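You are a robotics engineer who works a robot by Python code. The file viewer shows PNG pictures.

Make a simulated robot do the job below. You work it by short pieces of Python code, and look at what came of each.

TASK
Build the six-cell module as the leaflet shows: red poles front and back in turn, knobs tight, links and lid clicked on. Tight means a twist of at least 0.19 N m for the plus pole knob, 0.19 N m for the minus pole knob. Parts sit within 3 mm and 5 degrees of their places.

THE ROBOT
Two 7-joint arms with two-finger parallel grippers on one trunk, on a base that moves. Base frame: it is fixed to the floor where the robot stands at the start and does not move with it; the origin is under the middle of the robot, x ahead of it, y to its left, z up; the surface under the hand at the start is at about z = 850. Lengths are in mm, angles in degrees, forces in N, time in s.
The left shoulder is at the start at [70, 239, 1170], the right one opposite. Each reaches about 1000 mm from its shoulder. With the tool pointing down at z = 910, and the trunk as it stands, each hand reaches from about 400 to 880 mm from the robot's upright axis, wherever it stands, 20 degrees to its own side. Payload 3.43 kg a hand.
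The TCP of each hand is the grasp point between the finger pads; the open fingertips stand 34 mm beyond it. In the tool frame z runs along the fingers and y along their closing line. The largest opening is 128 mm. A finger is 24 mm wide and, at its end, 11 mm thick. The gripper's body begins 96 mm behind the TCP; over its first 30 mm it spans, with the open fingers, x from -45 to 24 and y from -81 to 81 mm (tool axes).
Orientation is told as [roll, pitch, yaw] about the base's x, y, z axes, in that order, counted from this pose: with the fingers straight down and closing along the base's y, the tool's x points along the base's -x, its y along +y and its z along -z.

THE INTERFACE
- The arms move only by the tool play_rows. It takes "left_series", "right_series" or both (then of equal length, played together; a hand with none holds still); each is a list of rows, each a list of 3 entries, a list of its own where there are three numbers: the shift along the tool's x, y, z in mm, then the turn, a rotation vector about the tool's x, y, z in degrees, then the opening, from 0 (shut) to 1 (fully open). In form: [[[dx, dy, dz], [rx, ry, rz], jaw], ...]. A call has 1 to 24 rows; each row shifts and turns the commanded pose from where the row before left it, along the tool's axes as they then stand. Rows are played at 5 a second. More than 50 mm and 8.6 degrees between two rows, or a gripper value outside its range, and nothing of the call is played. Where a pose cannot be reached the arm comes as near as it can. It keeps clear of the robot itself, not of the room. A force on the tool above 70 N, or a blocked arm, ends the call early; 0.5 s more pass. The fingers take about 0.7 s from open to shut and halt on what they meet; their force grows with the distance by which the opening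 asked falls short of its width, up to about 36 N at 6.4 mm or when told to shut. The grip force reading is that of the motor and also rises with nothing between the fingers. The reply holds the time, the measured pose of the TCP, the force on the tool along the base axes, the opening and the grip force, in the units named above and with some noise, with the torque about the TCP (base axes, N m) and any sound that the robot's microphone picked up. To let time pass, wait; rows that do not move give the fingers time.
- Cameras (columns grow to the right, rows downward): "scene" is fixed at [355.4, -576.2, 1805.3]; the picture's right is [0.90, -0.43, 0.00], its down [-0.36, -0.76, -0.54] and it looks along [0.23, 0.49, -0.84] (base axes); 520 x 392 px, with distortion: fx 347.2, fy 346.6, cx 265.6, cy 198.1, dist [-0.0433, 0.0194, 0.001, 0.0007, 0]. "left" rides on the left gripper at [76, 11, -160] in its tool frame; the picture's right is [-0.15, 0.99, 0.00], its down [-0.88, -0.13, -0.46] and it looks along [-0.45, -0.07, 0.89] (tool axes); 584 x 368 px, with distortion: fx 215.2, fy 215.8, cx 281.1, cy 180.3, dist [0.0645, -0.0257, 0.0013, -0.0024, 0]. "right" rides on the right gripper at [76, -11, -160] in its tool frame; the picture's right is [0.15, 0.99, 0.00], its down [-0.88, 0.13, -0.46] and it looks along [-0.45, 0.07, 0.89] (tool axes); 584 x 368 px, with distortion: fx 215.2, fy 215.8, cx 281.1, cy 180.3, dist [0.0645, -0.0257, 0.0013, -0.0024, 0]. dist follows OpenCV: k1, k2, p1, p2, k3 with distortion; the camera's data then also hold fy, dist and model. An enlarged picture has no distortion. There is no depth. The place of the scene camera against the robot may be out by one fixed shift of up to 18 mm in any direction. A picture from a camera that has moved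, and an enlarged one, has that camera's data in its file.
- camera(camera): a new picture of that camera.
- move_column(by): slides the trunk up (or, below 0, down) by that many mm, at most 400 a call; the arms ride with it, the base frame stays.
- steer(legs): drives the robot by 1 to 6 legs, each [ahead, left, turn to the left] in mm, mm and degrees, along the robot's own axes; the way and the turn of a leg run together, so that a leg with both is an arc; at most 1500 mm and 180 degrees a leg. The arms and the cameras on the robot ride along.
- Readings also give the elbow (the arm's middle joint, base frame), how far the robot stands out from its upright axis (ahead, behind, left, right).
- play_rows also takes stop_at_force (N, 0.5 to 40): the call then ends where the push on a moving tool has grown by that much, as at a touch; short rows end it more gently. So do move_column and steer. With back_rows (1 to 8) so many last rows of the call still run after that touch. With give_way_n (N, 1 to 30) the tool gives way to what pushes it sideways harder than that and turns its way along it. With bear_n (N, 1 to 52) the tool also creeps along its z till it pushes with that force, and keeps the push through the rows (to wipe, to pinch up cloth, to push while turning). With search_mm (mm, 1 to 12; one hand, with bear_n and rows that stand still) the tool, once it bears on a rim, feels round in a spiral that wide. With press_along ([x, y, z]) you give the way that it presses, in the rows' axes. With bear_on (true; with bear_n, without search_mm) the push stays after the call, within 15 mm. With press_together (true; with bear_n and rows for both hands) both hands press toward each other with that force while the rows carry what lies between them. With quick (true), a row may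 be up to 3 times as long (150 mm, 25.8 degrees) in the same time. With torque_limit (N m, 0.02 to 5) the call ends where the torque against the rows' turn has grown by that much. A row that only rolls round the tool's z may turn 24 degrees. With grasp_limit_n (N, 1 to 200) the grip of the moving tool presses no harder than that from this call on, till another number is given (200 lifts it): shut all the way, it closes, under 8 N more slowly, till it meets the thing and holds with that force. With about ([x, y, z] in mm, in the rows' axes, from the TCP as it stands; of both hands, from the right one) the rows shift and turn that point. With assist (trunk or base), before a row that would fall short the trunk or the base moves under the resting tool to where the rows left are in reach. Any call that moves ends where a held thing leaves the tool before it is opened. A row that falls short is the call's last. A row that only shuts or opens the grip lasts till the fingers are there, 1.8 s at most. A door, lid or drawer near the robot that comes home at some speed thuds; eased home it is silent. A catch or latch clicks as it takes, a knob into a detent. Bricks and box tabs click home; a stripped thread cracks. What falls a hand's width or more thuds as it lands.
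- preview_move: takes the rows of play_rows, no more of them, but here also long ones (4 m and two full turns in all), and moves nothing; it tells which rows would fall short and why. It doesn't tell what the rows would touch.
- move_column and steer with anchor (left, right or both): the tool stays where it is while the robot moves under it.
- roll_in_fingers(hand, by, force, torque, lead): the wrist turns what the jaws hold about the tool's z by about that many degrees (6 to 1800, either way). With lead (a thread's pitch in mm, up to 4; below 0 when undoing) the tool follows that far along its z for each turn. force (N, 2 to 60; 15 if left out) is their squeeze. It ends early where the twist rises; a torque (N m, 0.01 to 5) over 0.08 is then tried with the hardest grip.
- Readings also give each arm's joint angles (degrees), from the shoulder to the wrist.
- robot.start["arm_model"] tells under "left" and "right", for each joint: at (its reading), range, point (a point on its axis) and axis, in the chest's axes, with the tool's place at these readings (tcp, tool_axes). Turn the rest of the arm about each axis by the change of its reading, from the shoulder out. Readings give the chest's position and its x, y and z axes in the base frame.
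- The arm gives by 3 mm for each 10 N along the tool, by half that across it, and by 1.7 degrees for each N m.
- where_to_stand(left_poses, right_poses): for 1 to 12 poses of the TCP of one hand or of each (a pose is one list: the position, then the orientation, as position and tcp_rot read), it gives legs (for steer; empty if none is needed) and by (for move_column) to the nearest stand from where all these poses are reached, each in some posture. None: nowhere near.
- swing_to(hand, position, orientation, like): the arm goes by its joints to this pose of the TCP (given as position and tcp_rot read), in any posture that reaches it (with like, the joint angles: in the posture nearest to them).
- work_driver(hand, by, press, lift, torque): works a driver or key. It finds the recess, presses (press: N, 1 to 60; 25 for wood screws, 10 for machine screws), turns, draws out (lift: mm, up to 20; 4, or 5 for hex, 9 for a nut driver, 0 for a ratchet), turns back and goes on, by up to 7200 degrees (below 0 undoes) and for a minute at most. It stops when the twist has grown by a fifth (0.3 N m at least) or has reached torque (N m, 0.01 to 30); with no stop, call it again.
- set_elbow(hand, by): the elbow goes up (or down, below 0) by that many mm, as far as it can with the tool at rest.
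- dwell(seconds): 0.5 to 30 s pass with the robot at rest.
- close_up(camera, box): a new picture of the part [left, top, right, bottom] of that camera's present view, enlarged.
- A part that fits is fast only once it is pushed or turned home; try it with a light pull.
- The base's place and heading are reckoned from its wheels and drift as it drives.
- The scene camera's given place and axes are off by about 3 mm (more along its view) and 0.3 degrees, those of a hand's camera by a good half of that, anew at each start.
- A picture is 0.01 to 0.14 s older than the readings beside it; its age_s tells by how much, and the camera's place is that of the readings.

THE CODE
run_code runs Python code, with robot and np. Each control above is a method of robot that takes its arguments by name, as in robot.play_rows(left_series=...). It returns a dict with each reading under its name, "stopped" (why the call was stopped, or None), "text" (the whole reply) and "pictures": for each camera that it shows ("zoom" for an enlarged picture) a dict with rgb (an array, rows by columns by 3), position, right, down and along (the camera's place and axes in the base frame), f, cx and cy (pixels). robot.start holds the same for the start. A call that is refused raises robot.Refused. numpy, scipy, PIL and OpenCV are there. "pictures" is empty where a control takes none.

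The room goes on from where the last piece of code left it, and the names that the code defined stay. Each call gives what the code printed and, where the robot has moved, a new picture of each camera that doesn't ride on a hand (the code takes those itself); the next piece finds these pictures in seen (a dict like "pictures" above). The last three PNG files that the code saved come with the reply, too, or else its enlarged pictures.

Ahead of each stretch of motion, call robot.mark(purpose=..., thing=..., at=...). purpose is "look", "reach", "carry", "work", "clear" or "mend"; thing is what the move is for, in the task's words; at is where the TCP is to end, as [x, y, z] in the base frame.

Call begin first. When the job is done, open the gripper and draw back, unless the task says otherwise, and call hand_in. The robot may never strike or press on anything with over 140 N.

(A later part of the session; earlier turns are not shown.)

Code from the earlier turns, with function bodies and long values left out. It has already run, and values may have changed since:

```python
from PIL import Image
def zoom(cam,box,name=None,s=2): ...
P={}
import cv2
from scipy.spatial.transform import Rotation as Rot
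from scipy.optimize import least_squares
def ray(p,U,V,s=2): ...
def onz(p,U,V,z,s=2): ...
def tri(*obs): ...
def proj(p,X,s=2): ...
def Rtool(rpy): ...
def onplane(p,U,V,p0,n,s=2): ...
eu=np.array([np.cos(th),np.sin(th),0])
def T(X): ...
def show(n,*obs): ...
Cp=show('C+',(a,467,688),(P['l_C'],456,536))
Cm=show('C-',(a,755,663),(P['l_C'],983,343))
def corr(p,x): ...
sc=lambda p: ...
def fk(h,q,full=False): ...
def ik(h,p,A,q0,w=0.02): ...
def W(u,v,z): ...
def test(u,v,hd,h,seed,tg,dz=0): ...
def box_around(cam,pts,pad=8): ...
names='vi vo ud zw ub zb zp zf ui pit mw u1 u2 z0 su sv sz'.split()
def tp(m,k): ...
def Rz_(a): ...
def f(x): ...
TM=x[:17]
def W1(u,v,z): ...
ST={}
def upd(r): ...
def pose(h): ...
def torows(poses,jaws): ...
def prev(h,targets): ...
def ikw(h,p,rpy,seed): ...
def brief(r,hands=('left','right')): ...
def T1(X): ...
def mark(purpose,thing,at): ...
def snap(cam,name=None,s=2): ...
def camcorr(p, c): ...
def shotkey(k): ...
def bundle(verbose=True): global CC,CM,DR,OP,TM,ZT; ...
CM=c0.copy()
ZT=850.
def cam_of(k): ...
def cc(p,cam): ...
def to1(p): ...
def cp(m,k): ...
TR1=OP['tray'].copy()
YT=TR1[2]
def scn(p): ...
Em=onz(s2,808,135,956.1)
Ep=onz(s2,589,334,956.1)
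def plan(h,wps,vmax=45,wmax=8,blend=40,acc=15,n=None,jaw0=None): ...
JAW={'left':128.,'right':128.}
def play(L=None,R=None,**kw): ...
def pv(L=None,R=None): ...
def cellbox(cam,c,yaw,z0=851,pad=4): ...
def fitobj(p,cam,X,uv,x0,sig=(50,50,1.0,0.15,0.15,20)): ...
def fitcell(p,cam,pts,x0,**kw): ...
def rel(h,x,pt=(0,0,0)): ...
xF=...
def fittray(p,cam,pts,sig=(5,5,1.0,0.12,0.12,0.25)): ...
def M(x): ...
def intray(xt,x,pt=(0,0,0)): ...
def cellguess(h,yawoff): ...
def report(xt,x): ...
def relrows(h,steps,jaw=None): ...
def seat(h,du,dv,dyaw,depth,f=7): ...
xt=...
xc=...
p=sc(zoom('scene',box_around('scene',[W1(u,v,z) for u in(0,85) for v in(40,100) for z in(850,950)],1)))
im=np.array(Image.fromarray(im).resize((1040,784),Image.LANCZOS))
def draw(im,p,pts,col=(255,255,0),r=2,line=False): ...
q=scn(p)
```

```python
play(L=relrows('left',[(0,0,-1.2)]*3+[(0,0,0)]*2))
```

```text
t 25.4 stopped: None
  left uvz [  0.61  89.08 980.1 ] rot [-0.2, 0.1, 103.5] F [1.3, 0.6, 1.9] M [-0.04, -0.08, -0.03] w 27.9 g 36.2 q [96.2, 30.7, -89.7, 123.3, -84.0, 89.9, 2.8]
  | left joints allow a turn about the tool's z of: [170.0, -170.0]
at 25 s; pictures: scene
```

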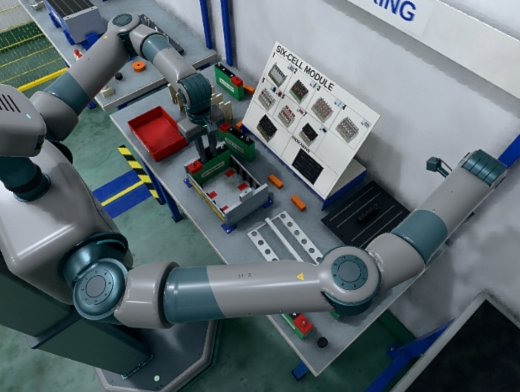

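```python
Cp1=T1(to1({'position':Cp,'right':eu,'down':eu,'along':eu})['position']);Cm1=T1(to1({'position':Cm,'right':eu,'down':eu,'along':eu})['position'])
cC=(Cp1+Cm1)/2;print(cC)
def grasp_from(h,x,gap=37.8):
    return x[:3]+[0,0,CM[2]+gap]
mark('clear','cell',W1(0,89,1040))
play(L=relrows('left',[(0,0,0,0,40)]))
p,R=pose('left')
Lr,Q=plan('left',[(p+[0,0,75],[0,0,YT+90],42),(W1(cC[0]-30,cC[1]-30,1062),[0,0,26],46),(W1(cC[0],cC[1],1045),[0,0,16.3],46)],blend=[28,40],acc=12)
print(np.array([T1(q[:3]) for q in Q[:8]]))
gF=grasp_from('right',xF);yg=xF[5]-270
Rr,Q=plan('right',[(gF+[0,0,35],[0,0,yg],45),(gF,[0,0,yg],44)],vmax=16,acc=5)
pv(Lr,Rr)
mark('reach','cell',gF)
play(Lr,Rr)
P['r_F2']=zoom('right',cellbox('right',xF,xF[5]),'z1.png')
P['l_C2']=zoom('left',cellbox('left',W1(*cC),106.3),'z2.png')
```

```text
[299.61 397.52 955.23]
t 26.9 stopped: None
  left uvz [  0.42  89.12 980.6 ] rot [-0.1, 0.0, 103.5] F [0.1, 0.8, 0.5] M [0.03, 0.02, -0.02] w 39.7 g 0.3 q [96.2, 30.7, -89.6, 123.2, -83.9, 90.1, 2.8]
  | left joints allow a turn about the tool's z of: [170.0, -170.0]
[[   0.42   89.12  980.6 ]
 [   0.42   89.12  991.77]
 [   0.42   89.12 1014.12]
 [   4.02   92.85 1046.59]
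 [  29.03  118.72 1056.28]
 [  54.91  145.48 1056.9 ]
 [  80.78  172.24 1057.51]
 [ 106.66  199.   1058.13]]
left 16 rows: every row is in reach
right 7 rows: every row is in reach
t 31.1 stopped: None
  left uvz [ 297.52  400.12 1042.1 ] rot [0.0, 0.1, 16.7] F [0.7, 0.0, 0.0] M [0.0, 0.02, 0.01] w 45.9 g 0.1 q [96.7, 34.5, -85.1, 49.1, -91.6, 100.0, -161.9]
  right uvz [ 265.55 -524.92  977.8 ] rot [0.1, 0.0, -92.0] F [1.0, -0.4, -0.2] M [0.01, 0.03, 0.04] w 43.9 g 0.1 q [95.7, 43.9, -95.4, 48.0, -86.0, 91.4, -70.8]
  | left joints allow a turn about the tool's z of: [0.0, -330.0]
  | right joints allow a turn about the tool's z of: [240.0, -100.0]
at 31 s; pictures: scene, z1.png, z2.png
```

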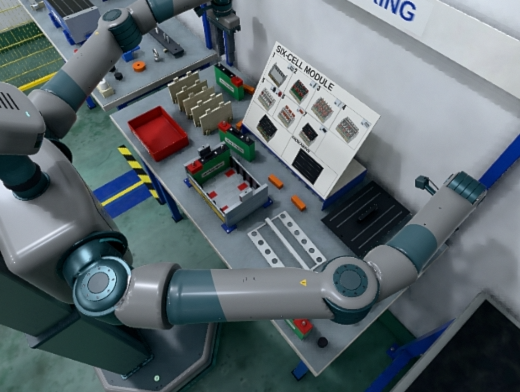

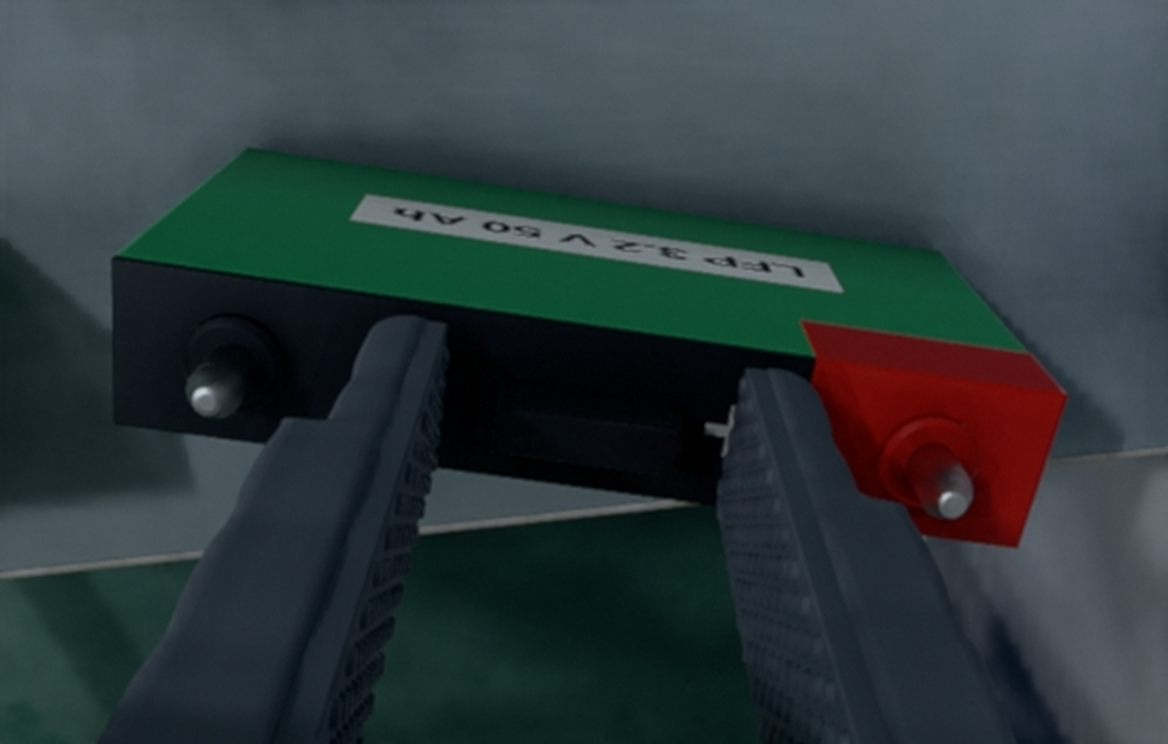

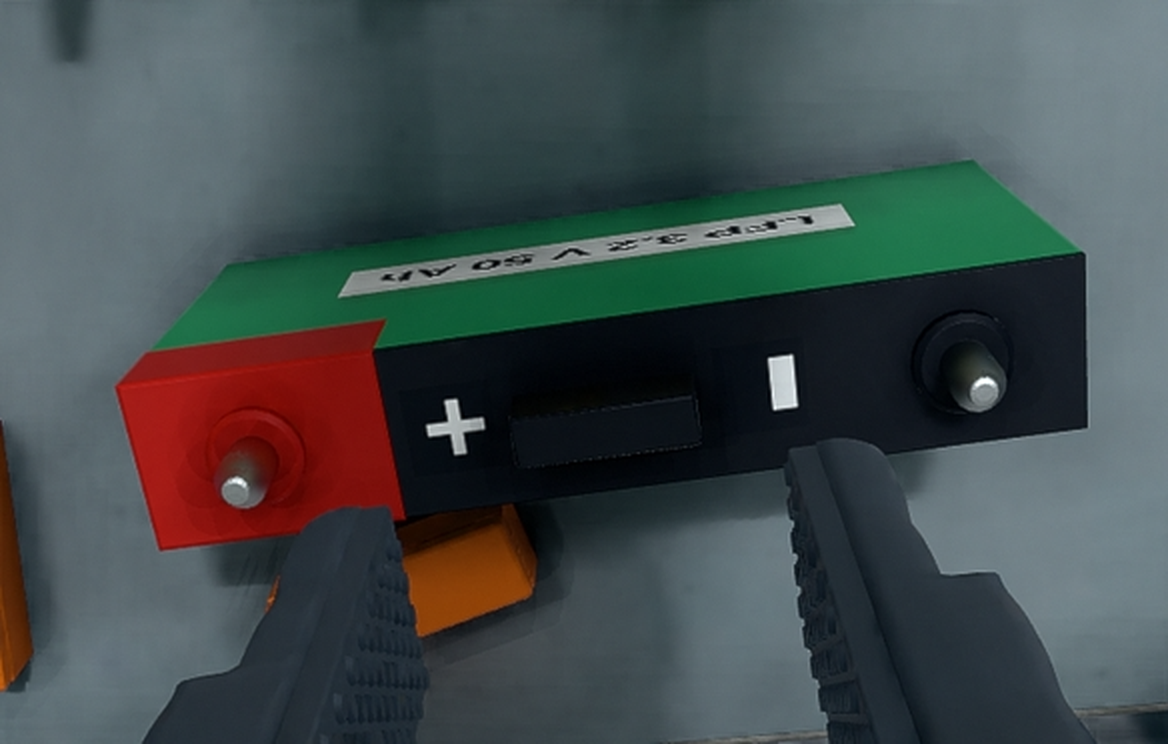

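```python
xF=fitcell(P['r_F2'],'right',{'s +':(951,504),'s -':(204,400),'t + R':(1066,394),'t + L':(1018,547),'t - R':(112,257),'t - L':(115,424),'b + R':(938,252),'b - R':(248,148)},xF,sig=(5,5,2,.15,.15,2))
print(xF,'top centre in tool',rel('right',xF,(0,0,CM[2])))
xC=fitcell(P['l_C2'],'left',{'s +':(235,490),'s -':(984,390),'t + L':(116,387),'t + R':(161,550),'t - L':(1084,252),'t - R':(1087,427),'g +':(455,427),'g -':(783,382),'b + L':(227,265),'b - L':(974,160)},[*W1(*cC)[:2],ZT,0,0,106.3],sig=(9,9,2,.15,.15,3))
print(xC,'top centre in tool',rel('left',xC,(0,0,CM[2])))
P['l_C3']=zoom('left',box_around('left',[W1(u,v,z) for u in(180,400) for v in(180,400) for z in(850,870)],2),'z1.png')
```

```text
fit rms 0.9 max 1.8 [ 907.32 -393.84  851.48    0.1     0.16  178.17] top centre in tool [ 0.36  0.6  39.05]
   fit rms 0.6 max 1.6 [724.2  513.49 850.15  -0.15  -0.11 106.12] top centre in tool [ -2.39  -0.39 104.68]
at 31 s; pictures: z1.png
```

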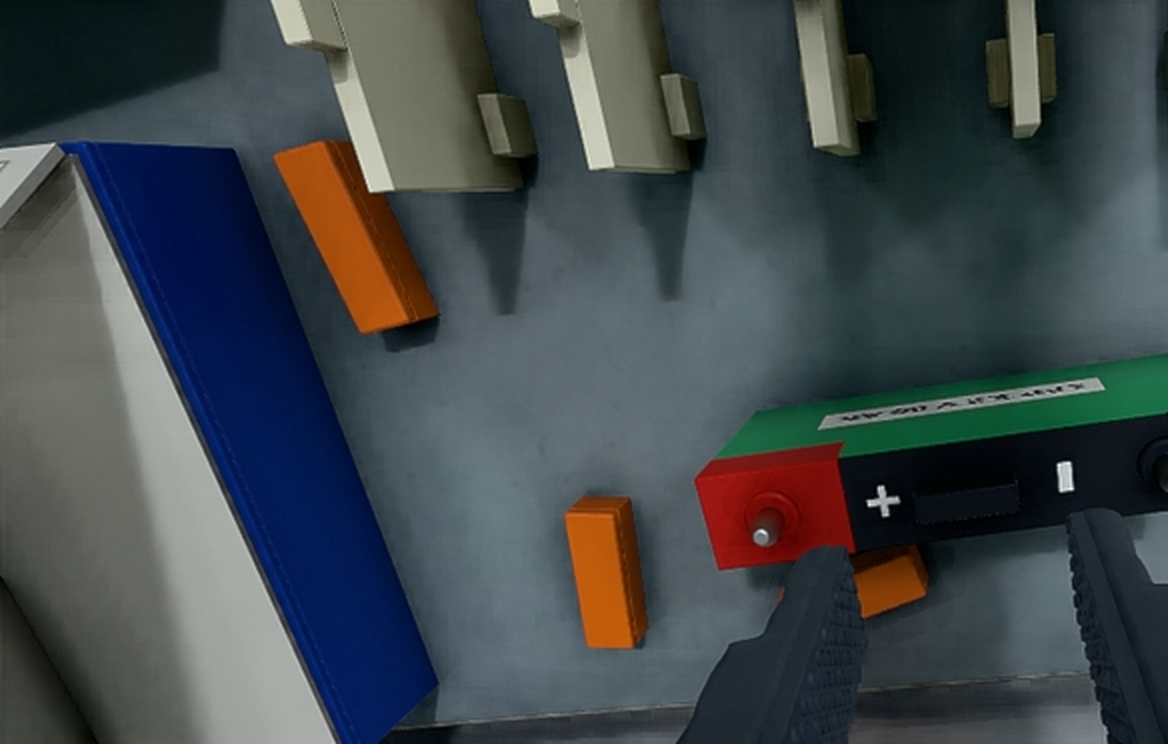

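```python
def grip(h,x,gap=37.8):
    d=rel(h,x,(0,0,CM[2]))-[0,0,gap]
    mark('reach','cell',pose(h)[0]+pose(h)[1]@d)
    return play(**{h[0].upper():[[[float(a) for a in d],[0,0,0],36/128],[[0,0,0],[0,0,0],0]]})
grip('right',xF)
p,R=pose('right');oR=[0,0,YT-90];o0=ST['right_tcp_rot']
Rr,Q=plan('right',[(p+[0,0,105],o0,0),(W1(25,-150,1124),oR,0),(W1(0,-82,1124),oR,0),(W1(0,-82,1045),oR,0)],vmax=36,acc=8,blend=[60,30,20])
print(np.array([T1(q[:3]) for q in Q[-9:]]))
gC=grasp_from('left',xC,38.5);yg=xC[5]-90
Lr,Q=plan('left',[(gC+[0,0,35],[0,0,yg],45),(gC,[0,0,yg],44)],vmax=14,acc=5)
pv(Lr,Rr)
mark('carry','cell',W1(0,-90,980))
play(Lr,Rr)
def traybox(cam,v0,v1,z1=1010): return box_around(cam,[W1(u,v,z) for u in(-85,85) for v in(v0,v1) for z in(850,z1)],2)
P['r6']=zoom('right',traybox('right',-115,-5),'z1.png')
P['l_C4']=zoom('left',cellbox('left',xC,xC[5]),'z2.png')
```

```text
t 31.8 stopped: None
  right uvz [ 265.87 -524.89  977.8 ] rot [0.1, 0.0, -92.1] F [-1.3, -0.2, 1.7] M [0.02, 0.04, -0.01] w 27.6 g 36.1 q [95.6, 43.6, -95.3, 47.5, -85.9, 91.4, -71.0]
  | right joints allow a turn about the tool's z of: [240.0, -100.0]
[[  64.1  -210.86 1117.31]
 [  45.4  -181.74 1120.51]
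 [  27.79 -151.91 1123.16]
 [  13.99 -120.05 1124.  ]
 [   2.25  -88.12 1120.32]
 [  -0.    -82.   1091.35]
 [  -0.    -82.   1068.17]
 [  -0.    -82.   1052.72]
 [  -0.    -82.   1045.  ]]
left 7 rows: every row is in reach
right 23 rows: every row is in reach
t 37.6 stopped: None
  left uvz [302.45 399.66 974.7 ] rot [-0.3, -0.2, 16.0] F [1.7, -0.8, 3.6] M [0.06, 0.03, -0.02] w 44.8 g 0.0 q [91.9, 35.3, -85.3, 50.8, -92.4, 94.9, -161.9]
  right uvz [  -0.97  -81.35 1042.4 ] rot [-0.1, -0.1, -76.7] F [1.2, 0.7, -7.8] M [0.04, 0.02, -0.04] w 27.6 g 36.6 q [106.5, 28.7, -91.1, 120.0, -74.1, 88.9, 1.0]
  | left joints allow a turn about the tool's z of: [10.0, -330.0]
  | right joints allow a turn about the tool's z of: [210.0, -170.0]
at 38 s; pictures: scene, z1.png, z2.png
```

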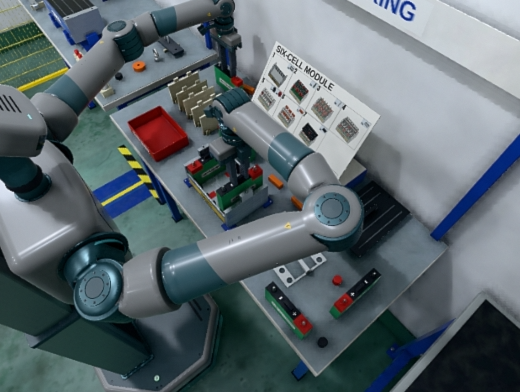

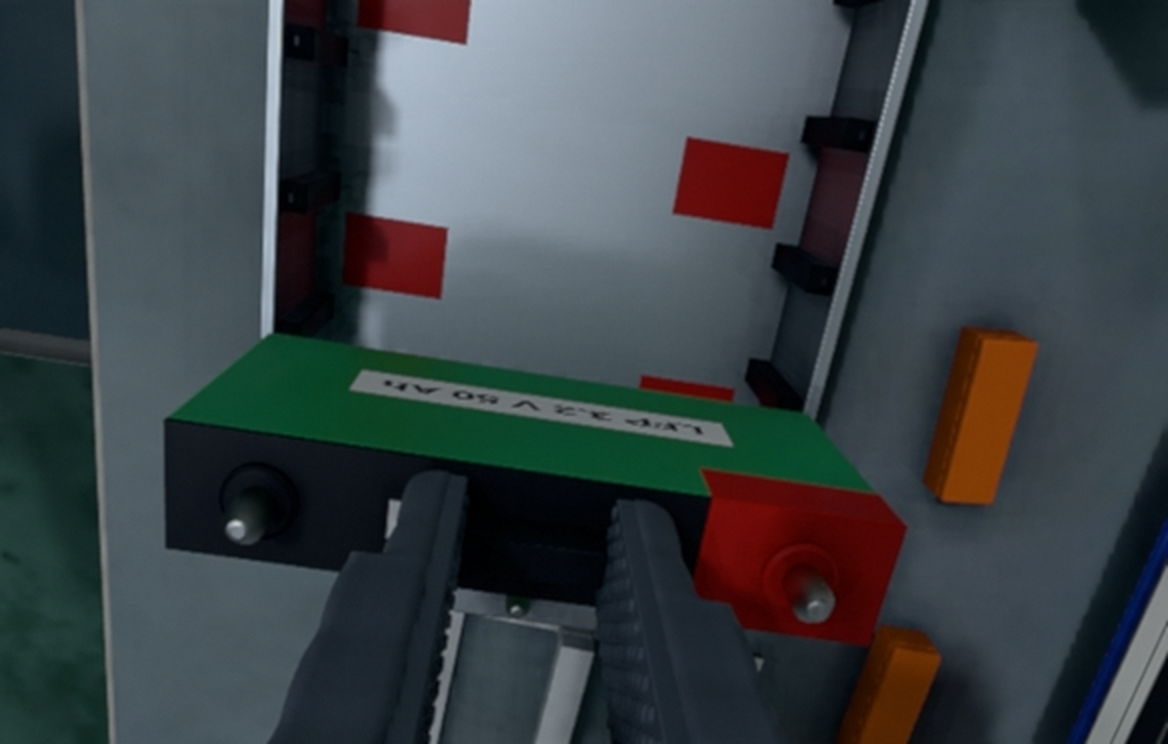

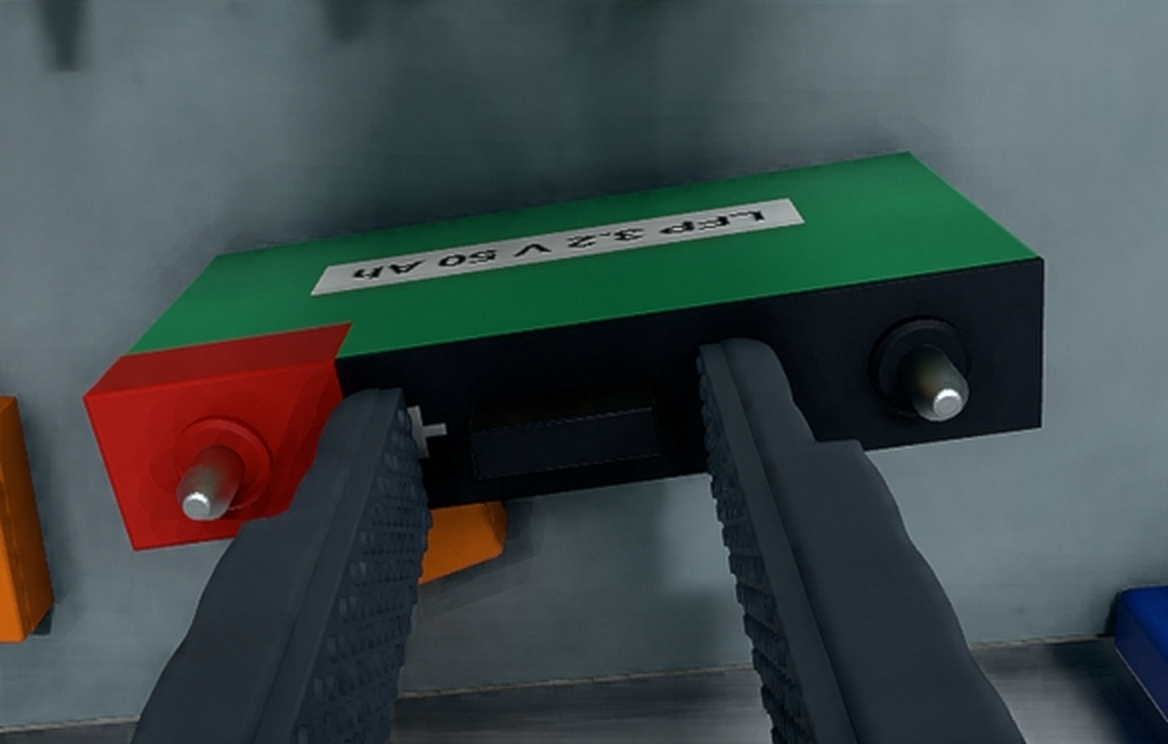

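```python
p=P['r6']
xt=fittray(p,'right',{'m 5 L o':(345,213),'m 5 L i':(448,228),'m 5 R i':(441,299),'m 5 R o':(342,285),'m 4 L i':(687,137),'m 4 L o':(789,154),'m 4 R o':(773,229),'m 4 R i':(673,213),'m 3 R i':(467,44),'m 3 R o':(359,27),'m 6 L i':(641,375),'m 6 L o':(734,389),'p R':(515,608)})
xc=fitcell(p,'right',{'s +':(818,604),'s -':(235,529),'t + R':(906,526),'t + L':(866,646),'t - R':(165,420),'t - L':(166,547),'b + R':(803,413),'b - R':(270,333)},cellguess('right',270),sig=(3,3,2,1,1,1))
report(xt,xc);print(rel('right',xc),rel('right',xc,(0,0,CM[2])))
xC=fitcell(P['l_C4'],'left',{'s +':(198,505),'s -':(947,402),'t + L':(83,397),'t + R':(134,550),'t - L':(1044,258),'t - R':(1041,428),'b + L':(217,256),'b - L':(908,152)},xC,sig=(5,5,2,.2,.2,3))
print(xC,'top centre in tool',rel('left',xC,(0,0,CM[2])))
```

```text
fit rms 1.1 max 2.7    fit rms 2.0 max 5.5 
 tray seen at [  0.37  -0.1  851.  ] [-0.06 -0.14 13.45]
 bottom [ -0.2  -82.72  66.21] top [  0.25 -82.33 153.48] rpy [  0.26  -0.3  179.86]
[ -1.18   1.15 125.11] [-0.85  1.24 37.84]
   fit rms 0.8 max 2.3 [725.21 511.33 851.05  -0.25   0.   106.08] top centre in tool [ 2.59 -1.67 36.38]
at 38 s; pictures: none, as the robot has not moved
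```

```python
def seat(h,du,dv,dyaw,depth,f=12):
    st=[(du*.4,dv*.4,-1,dyaw*.5),(du*.4,dv*.4,-2,dyaw*.5),(du*.2,dv*.2,-3)];left=depth-6-4
    n=int(np.ceil(left/5));st+=[(0,0,-left/n)]*n+[(0,0,-2.5)]*2+[(0,0,-1.3)]*3
    z0=ST[h+'_position'][2]
    r=play(**{h[0].upper():relrows(h,st)},stop_at_force=f);print('sank',z0-ST[h+'_position'][2],'of',depth);return r
mark('carry','cell',W1(0,-90,980))
seat('right',0.1,-7.1,0.14,62)
P['r7']=zoom('right',traybox('right',-120,-20,960),'z1.png')
```

```text
t 42.0 stopped: stopped in row 19 (right hand): the force on the tool changed by as much as was asked; the commanded pose now lies on the row's line, as far along as the tool got
  right uvz [ -0.09 -89.69 983.  ] rot [-0.1, -0.2, -76.3] F [-0.2, -0.2, -5.7] M [-0.01, -0.05, -0.05] w 27.6 g 35.4 q [101.7, 29.8, -94.8, 122.5, -81.0, 85.6, 1.5]
  | right joints allow a turn about the tool's z of: [170.0, -170.0]
  | stopped in row 19 (right hand): the force on the tool changed by as much as was asked; the commanded pose now lies on the row's line, as far along as the tool got
sank 59.40000000000009 of 62
at 42 s; pictures: scene, z1.png
```

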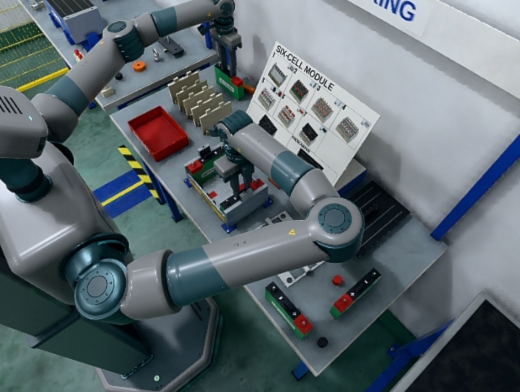

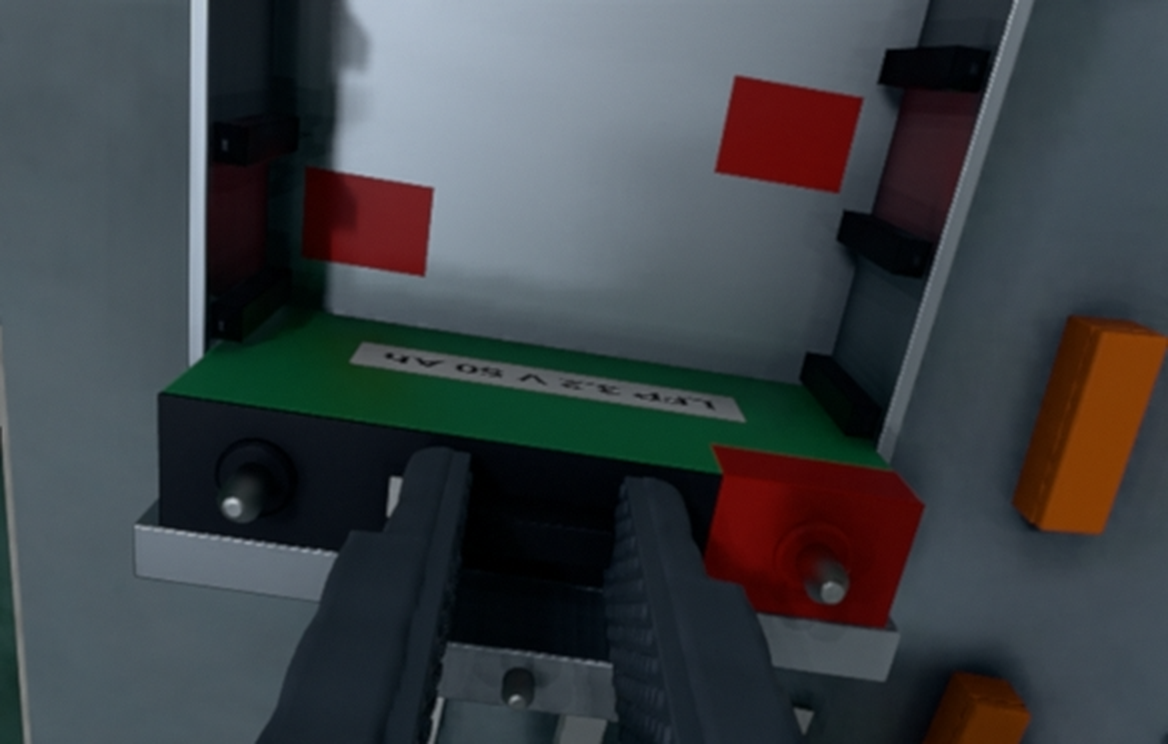

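```python
from scipy.ndimage import map_coordinates,gaussian_filter
def finger_mask(h,p,X):
    """True where the sight line to X passes a finger or the gripper's body"""
    tp_,R=pose(h);o=R.T@(np.array(p['position'])-tp_);Xt=(np.atleast_2d(X)-tp_)@R;w=ST[h+'_width']/2
    t=np.linspace(0.05,1,160)[None,:,None];S_=o+(Xt[:,None,:]-o)*t
    x,y,z=S_[...,0],np.abs(S_[...,1]),S_[...,2]
    hit=(np.abs(x)<14.5)&(y>w-2.5)&(y<w+np.where(z<-8,19,13))&(z<38.5)
    hit|=(x<30)&(x>-48)&(y<85)&(z<-88)
    return hit.any(1)
def edgefit(p,cam,segs,x0,sig,hide=None,name=None,rng=(9,5,3,2.5),step=2.0,im=None):
    q=cc(p,cam) if cam!='scene' else scn(p)
    I=gaussian_filter((p['rgb']/255.)**0.6,(0.7,0.7,0));H,Wd=I.shape[:2]
    A=[];Dn=[]
    for a,b in segs:
        a,b=np.array(a,float),np.array(b,float);n=max(2,int(np.linalg.norm(b-a)/step))
        for t in (np.arange(n)+.5)/n:A.append(a+(b-a)*t);Dn.append((b-a)/np.linalg.norm(b-a))
    A=np.array(A);Dn=np.array(Dn);x0=np.array(x0,float);x=x0.copy()
    for rg in rng:
        X=A@M(x).T+x[:3];uv=proj(q,X,1);tn=proj(q,X+Dn@M(x).T*.5,1)-uv;tn/=np.linalg.norm(tn,axis=1)[:,None];nr=np.c_[-tn[:,1],tn[:,0]]
        ok=(uv[:,0]>4)&(uv[:,0]<Wd-5)&(uv[:,1]>4)&(uv[:,1]<H-5)
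        if cam!='scene':ok&=~finger_mask(cam,q,X)
        if hide is not None:ok&=~hide(q,X)
        o=np.arange(-rg,rg+.01,.25);G=0
        for dt in(-1,0,1):
            S_=uv[:,None,:]+nr[:,None,:]*o[None,:,None]+tn[:,None,:]*dt
            G=G+np.stack([map_coordinates(I[...,c],[S_[...,1],S_[...,0]],order=1,mode='nearest') for c in range(3)],-1)/3
        g=np.linalg.norm(np.gradient(G,axis=1),axis=2)*4;k=g.argmax(1);gm=g.max(1)
        ok&=(gm>0.025)&(k>0)&(k<len(o)-1);tg=uv+nr*o[k][:,None]
        def f(y): return np.r_[((proj(q,A[ok]@M(y).T+y[:3],1)-tg[ok])*nr[ok]).sum(1)/1.0,(y-x0)/np.array(sig)]
        x=least_squares(f,x,loss='cauchy' if rg<6 else 'soft_l1').x
    e=f(x)[:-6];print('   edges %d, med %.2f px, in %.0f%%'%(ok.sum(),np.median(np.abs(e)),100*(np.abs(e)<1).mean()),end=' ')
    if name:
        if im is None: im=np.array(Image.fromarray(np.clip((p['rgb']/255.)**0.7*255,0,255).astype('uint8')).resize((Wd*2,H*2),Image.LANCZOS))
        draw(im,q,A[ok]@M(x).T+x[:3],r=1);Image.fromarray(im).save(name);edgefit.im=im
    return x
def cellsegs(x,campos):
    hl,hw,H=CM[:3];s=np.sign((M(x).T@(np.array(campos)-x[:3]))[1]);e=0.15
    S_=[((-hl-e,-s*hw,H+.2),(-37,-s*hw,H+.2)),((-37,-s*hw,H),(hl,-s*hw,H)),((-33,s*hw,H-.3),(hl,s*hw,H-.3)),((-hl-e,-hw,H+.2),(-hl-e,hw,H+.2)),((hl,-hw,H),(hl,hw,H)),
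        ((-hl,s*hw,0),(hl,s*hw,0)),((-hl,s*hw,0),(-hl,s*hw,H-18)),((hl,s*hw,0),(hl,s*hw,H))]
    return S_
def autocell(p,cam,x0,sig=(5,5,2,.3,.3,2),name=None,**kw): return edgefit(p,cam,cellsegs(np.array(x0,float),p['position']),x0,sig,name=name,**kw)
p=zoom('left',cellbox('left',xC,xC[5]))
r=robot.dwell if False else None
x=autocell(p,'left',xC,name='z1.png');print(x,rel('left',x,(0,0,CM[2])))
x=autocell(P['l_C4'],'left',xC+[1,1,1,0,0,.5],name='z2.png');print(x,rel('left',x,(0,0,CM[2])))
print(ST['left_position'],p['position'],P['l_C4']['position'])
```

```text
   edges 263, med 0.29 px, in 97% [725.22 511.16 850.93  -0.27   0.05 106.13] [ 2.55 -1.99 36.51]
   edges 263, med 0.26 px, in 97% [725.22 511.14 850.86  -0.25   0.04 106.12] [ 2.53 -2.02 36.58]
[726.6, 513.9, 974.7] [ 651.1  501.9 1134.9] [ 651.1  501.7 1134.8]
at 42 s; pictures: z1.png, z2.png
```

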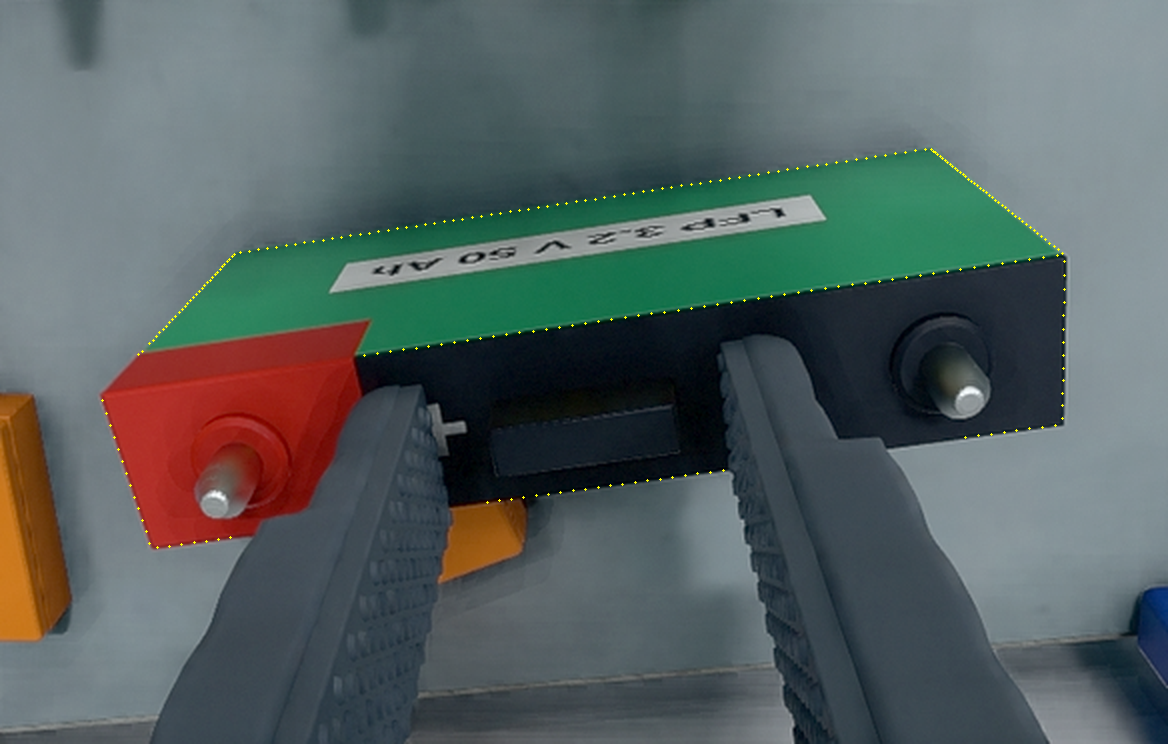

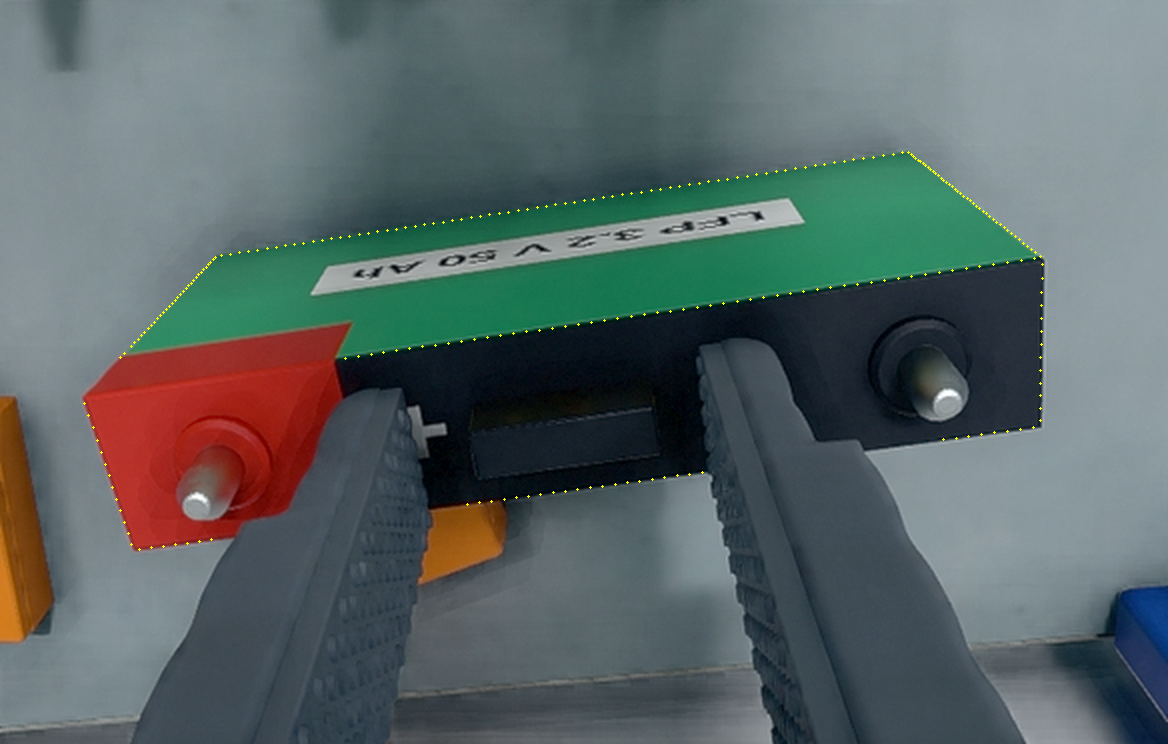

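```python
d=rel('left',x,(0,0,CM[2]))-[0,0,38.5];d=[float(a) for a in d]
mark('reach','cell',pose('left')[0]+pose('left')[1]@d)
play(L=[[d,[0,0,0],38/128],[[0,0,0],[0,0,0],0]],R=[[[0,0,1.5],[0,0,0],0],[[0,0,0],[0,0,0],40/128]])
p,R=pose('left');o0=ST['left_tcp_rot'];oL=[0,0,YT+90]
Lr,Q=plan('left',[(p+[0,0,140],o0,0),(W1(20,75,1124),oL,0),(W1(0,51,1124),oL,0),(W1(0,51,1046),oL,0)],vmax=38,acc=9,blend=[45,20,20])
print(np.array([np.r_[T1(q[:3]),q[5]] for q in Q]))
cE=(Ep+Em)/2;p,R=pose('right')
Rr,Q=plan('right',[(p+[0,0,78],oR,42),(np.r_[cE[:2],1062]+Rz_(YT)@[-4,40,0],oR,46),(np.r_[cE[:2],1040],oR,46)],blend=[28,40],acc=12)
pv(Lr,Rr)
mark('carry','cell',W1(0,54,980))
play(Lr,Rr)
P['l8']=zoom('left',traybox('left',-40,85),'z1.png')
p=zoom('right',cellbox('right',cE,YT));xE=autocell(p,'right',[*cE[:2],ZT,0,0,YT],name='z2.png',rng=(20,12,6,3,2.5));print(xE,rel('right',xE,(0,0,CM[2])))
```

```text
t 43.5 stopped: None
  left uvz [300.18 398.76 974.7 ] rot [-0.2, -0.1, 16.0] F [-0.5, 1.0, 0.0] M [-0.01, -0.08, -0.01] w 27.7 g 36.3 q [92.1, 35.6, -85.3, 51.9, -92.3, 95.3, -161.0]
  right uvz [ -0.02 -89.4  981.9 ] rot [-0.2, -0.3, -76.3] F [0.1, -0.2, -0.8] M [0.02, -0.02, 0.0] w 39.7 g 0.0 q [101.6, 29.9, -94.9, 122.7, -81.2, 85.6, 1.5]
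  | left joints allow a turn about the tool's z of: [10.0, -330.0]
  | right joints allow a turn about the tool's z of: [170.0, -170.0]
[[ 300.18  398.76  974.7    16.  ]
 [ 300.18  398.76  983.44   16.  ]
 [ 300.18  398.76 1000.91   16.  ]
 [ 300.18  398.76 1027.13   16.  ]
 [ 300.18  398.76 1062.08   16.  ]
 [ 295.81  393.72 1097.82   17.36]
 [ 275.51  370.26 1115.2    23.7 ]
 [ 251.38  342.38 1116.32   31.24]
 [ 227.25  314.49 1117.12   38.77]
 [ 203.11  286.6  1117.92   46.31]
 [ 178.98  258.71 1118.72   53.84]
 [ 154.84  230.82 1119.52   61.38]
 [ 130.71  202.93 1120.33   68.92]
 [ 106.57  175.04 1121.13   76.45]
 [  82.44  147.15 1121.93   83.99]
 [  58.3   119.26 1122.73   91.52]
 [  34.17   91.37 1123.53   99.06]
 [  10.24   63.29 1124.    103.48]
 [   0.     51.   1098.43  103.48]
 [   0.     51.   1072.21  103.48]
 [   0.     51.   1054.74  103.48]
 [   0.     51.   1046.    103.48]]
left 21 rows: left hand would fall short: row 21 (row 21: the arm would meet the other arm; short by 9.0 mm and 0.0 degrees; the last pose is in reach with the trunk moved by -50.0 mm; with assist the robot looks for a place from which the rows are in reach)
right 14 rows: every row is in reach
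t 49.0 stopped: None
  left uvz [  -1.35   49.13 1047.6 ] rot [0.0, -0.2, 103.5] F [-0.2, -0.3, -8.9] M [0.04, -0.01, -0.02] w 27.7 g 35.6 q [111.3, 24.7, -96.0, 118.2, -71.7, 83.8, 1.6]
  right uvz [  55.58 -506.86 1037.3 ] rot [0.3, 0.4, -76.5] F [-0.3, -0.2, -1.1] M [0.0, -0.04, -0.01] w 45.9 g 0.1 q [105.5, 72.4, -92.8, 101.1, -83.0, 100.4, -61.0]
  | left joints allow a turn about the tool's z of: [180.0, -210.0]
  | right joints allow a turn about the tool's z of: [230.0, -110.0]
   edges 274, med 0.25 px, in 99% [ 700.8  -425.95  851.94   -0.07   -0.05   13.49] [-1.76  2.01 98.1 ]
at 49 s; pictures: scene, z1.png, z2.png
```

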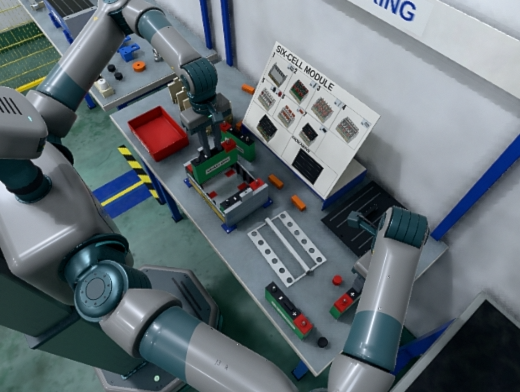

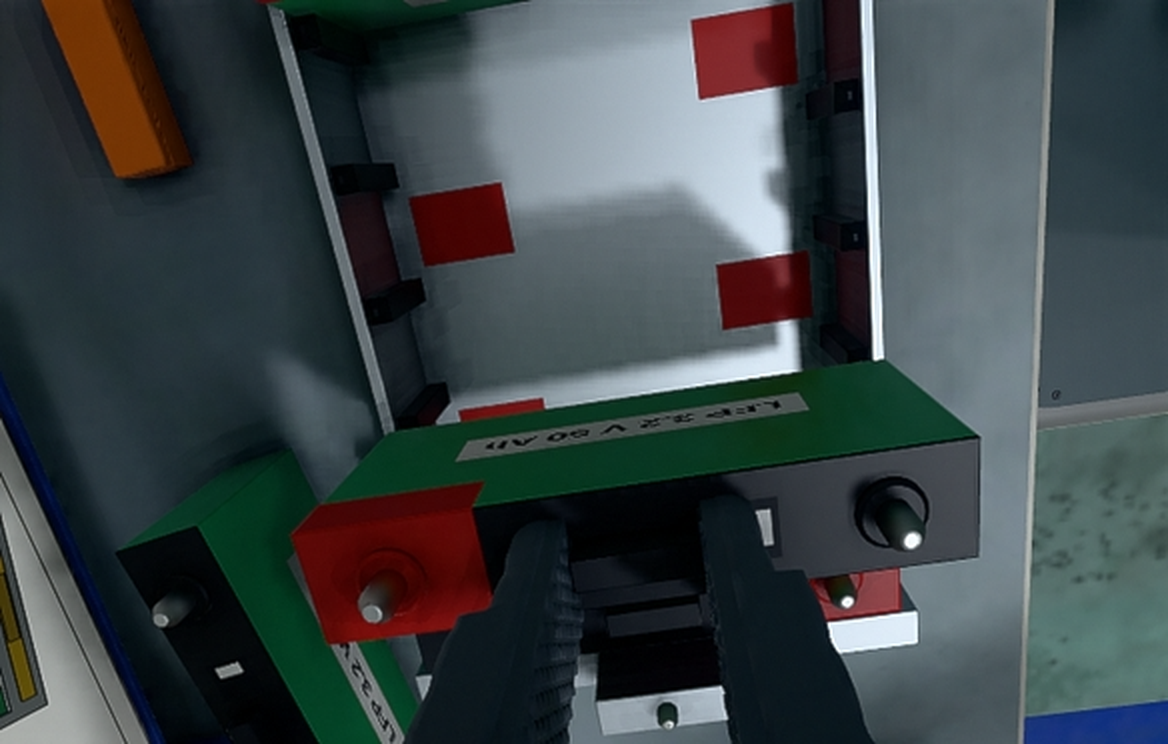

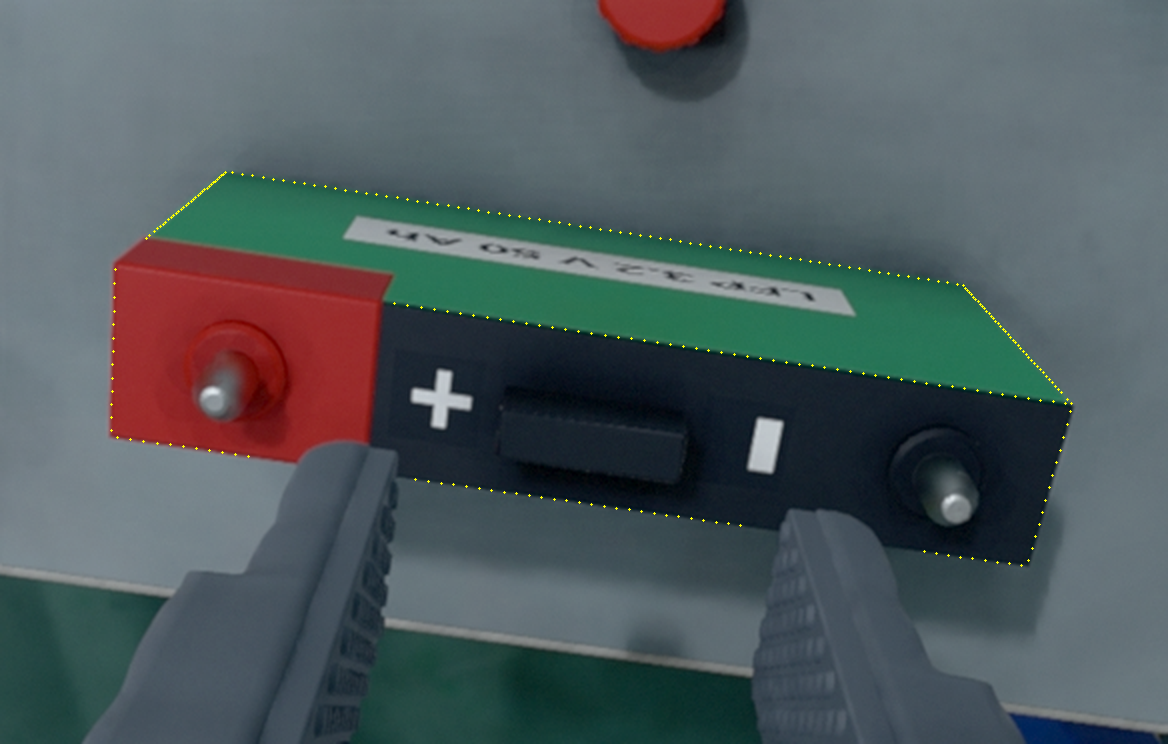

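```python
G=dict(zip(names,TM))
def boxhide(boxes):
    def hide(q,X):
        out=np.zeros(len(X),bool)
        for x,lo,hi in boxes:
            R=M(np.array(x,float));o=R.T@(np.array(q['position'])-x[:3]);d=(X-x[:3])@R-o
            with np.errstate(divide='ignore',invalid='ignore'):
                t1=(np.array(lo)-o)/d;t2=(np.array(hi)-o)/d
            tn=np.minimum(t1,t2).max(1);tf=np.maximum(t1,t2).min(1)
            out|=(tn<tf)&(tn<0.985)&(tf>0)
        return out
    return hide
XT=lambda:np.array([TR1[0],TR1[1],ZT,0,0,TR1[2]])
PLACED=[1,6]
def bayv(n): return (3.5-n)*G['pit']
def traysegs():
    S_=[];z=G['z0']
    for n in range(1,7):
        if n in PLACED:continue
        s=-1 if n%2 else 1;a,b=s*G['u1'],s*G['u2'];l,r_=bayv(n)+G['mw'],bayv(n)-G['mw']
        S_+=[((a,l,z),(b,l,z)),((a,r_,z),(b,r_,z)),((a,l,z),(a,r_,z)),((b,l,z),(b,r_,z))]
    return S_
def autotray(p,cam,held=None,name=None,im=None,segs=None,**kw):
    bx=[(XT(),(-75,bayv(n)-15,0),(75,bayv(n)+15,95)) for n in PLACED]
    if held is not None:bx.append((held,(-76,-16,-2),(76,16,90)))
    return edgefit(p,cam,segs or traysegs(),XT(),(4,4,1.5,.12,.12,.3),hide=boxhide(bx),name=name,im=im,step=1.5,**kw)
def align(h,p,yawoff,bay,name='z1.png'):
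    xc=autocell(p,h,cellguess(h,yawoff)+np.array([0,0,-1,0,0,0]),sig=(3,3,2,.7,.7,1),name=name,rng=(12,7,4,2.5))
    xt=autotray(p,h,held=xc,name=name,im=edgefit.im)
    report(xt,xc);b=intray(xt,xc);t=intray(xt,xc,(0,0,CM[2]));c=b*.7+t*.3
    yaw=Rot.from_matrix(M(xt).T@M(xc)).as_euler('xyz',degrees=True)[2];yaw=(yaw+90)%180-90
    out=(-c[0],bayv(bay)-c[1],-yaw,b[2]-6.0);print(' correction',np.array(out),'in tool',rel(h,xc,(0,0,CM[2])));return out
cor=align('left',P['l8'],90,2)
P['r_E']=zoom('right',box_around('right',[W1(u,v,z) for u in(-130,110) for v in(-380,-560) for z in(850,900)],2),'z2.png')
P['s_fr']=sc(zoom('scene',box_around('scene',[W1(u,v,z) for u in(-60,120) for v in(-160,-470) for z in(850,880)],2),'z3.png'))
```

```text
edges 267, med 0.27 px, in 94%    edges 217, med 0.47 px, in 98% 
 tray seen at [  1.33   0.5  851.54] [-0.02  0.03 13.38]
 bottom [-1.53 45.51 72.49] top [ -1.39  45.28 159.76] rpy [  -0.15   -0.09 -179.99]
 correction [ 1.49  8.51 -0.01 66.49] in tool [ 3.41 -1.45 36.31]
at 49 s; pictures: z1.png, z2.png, z3.png
```

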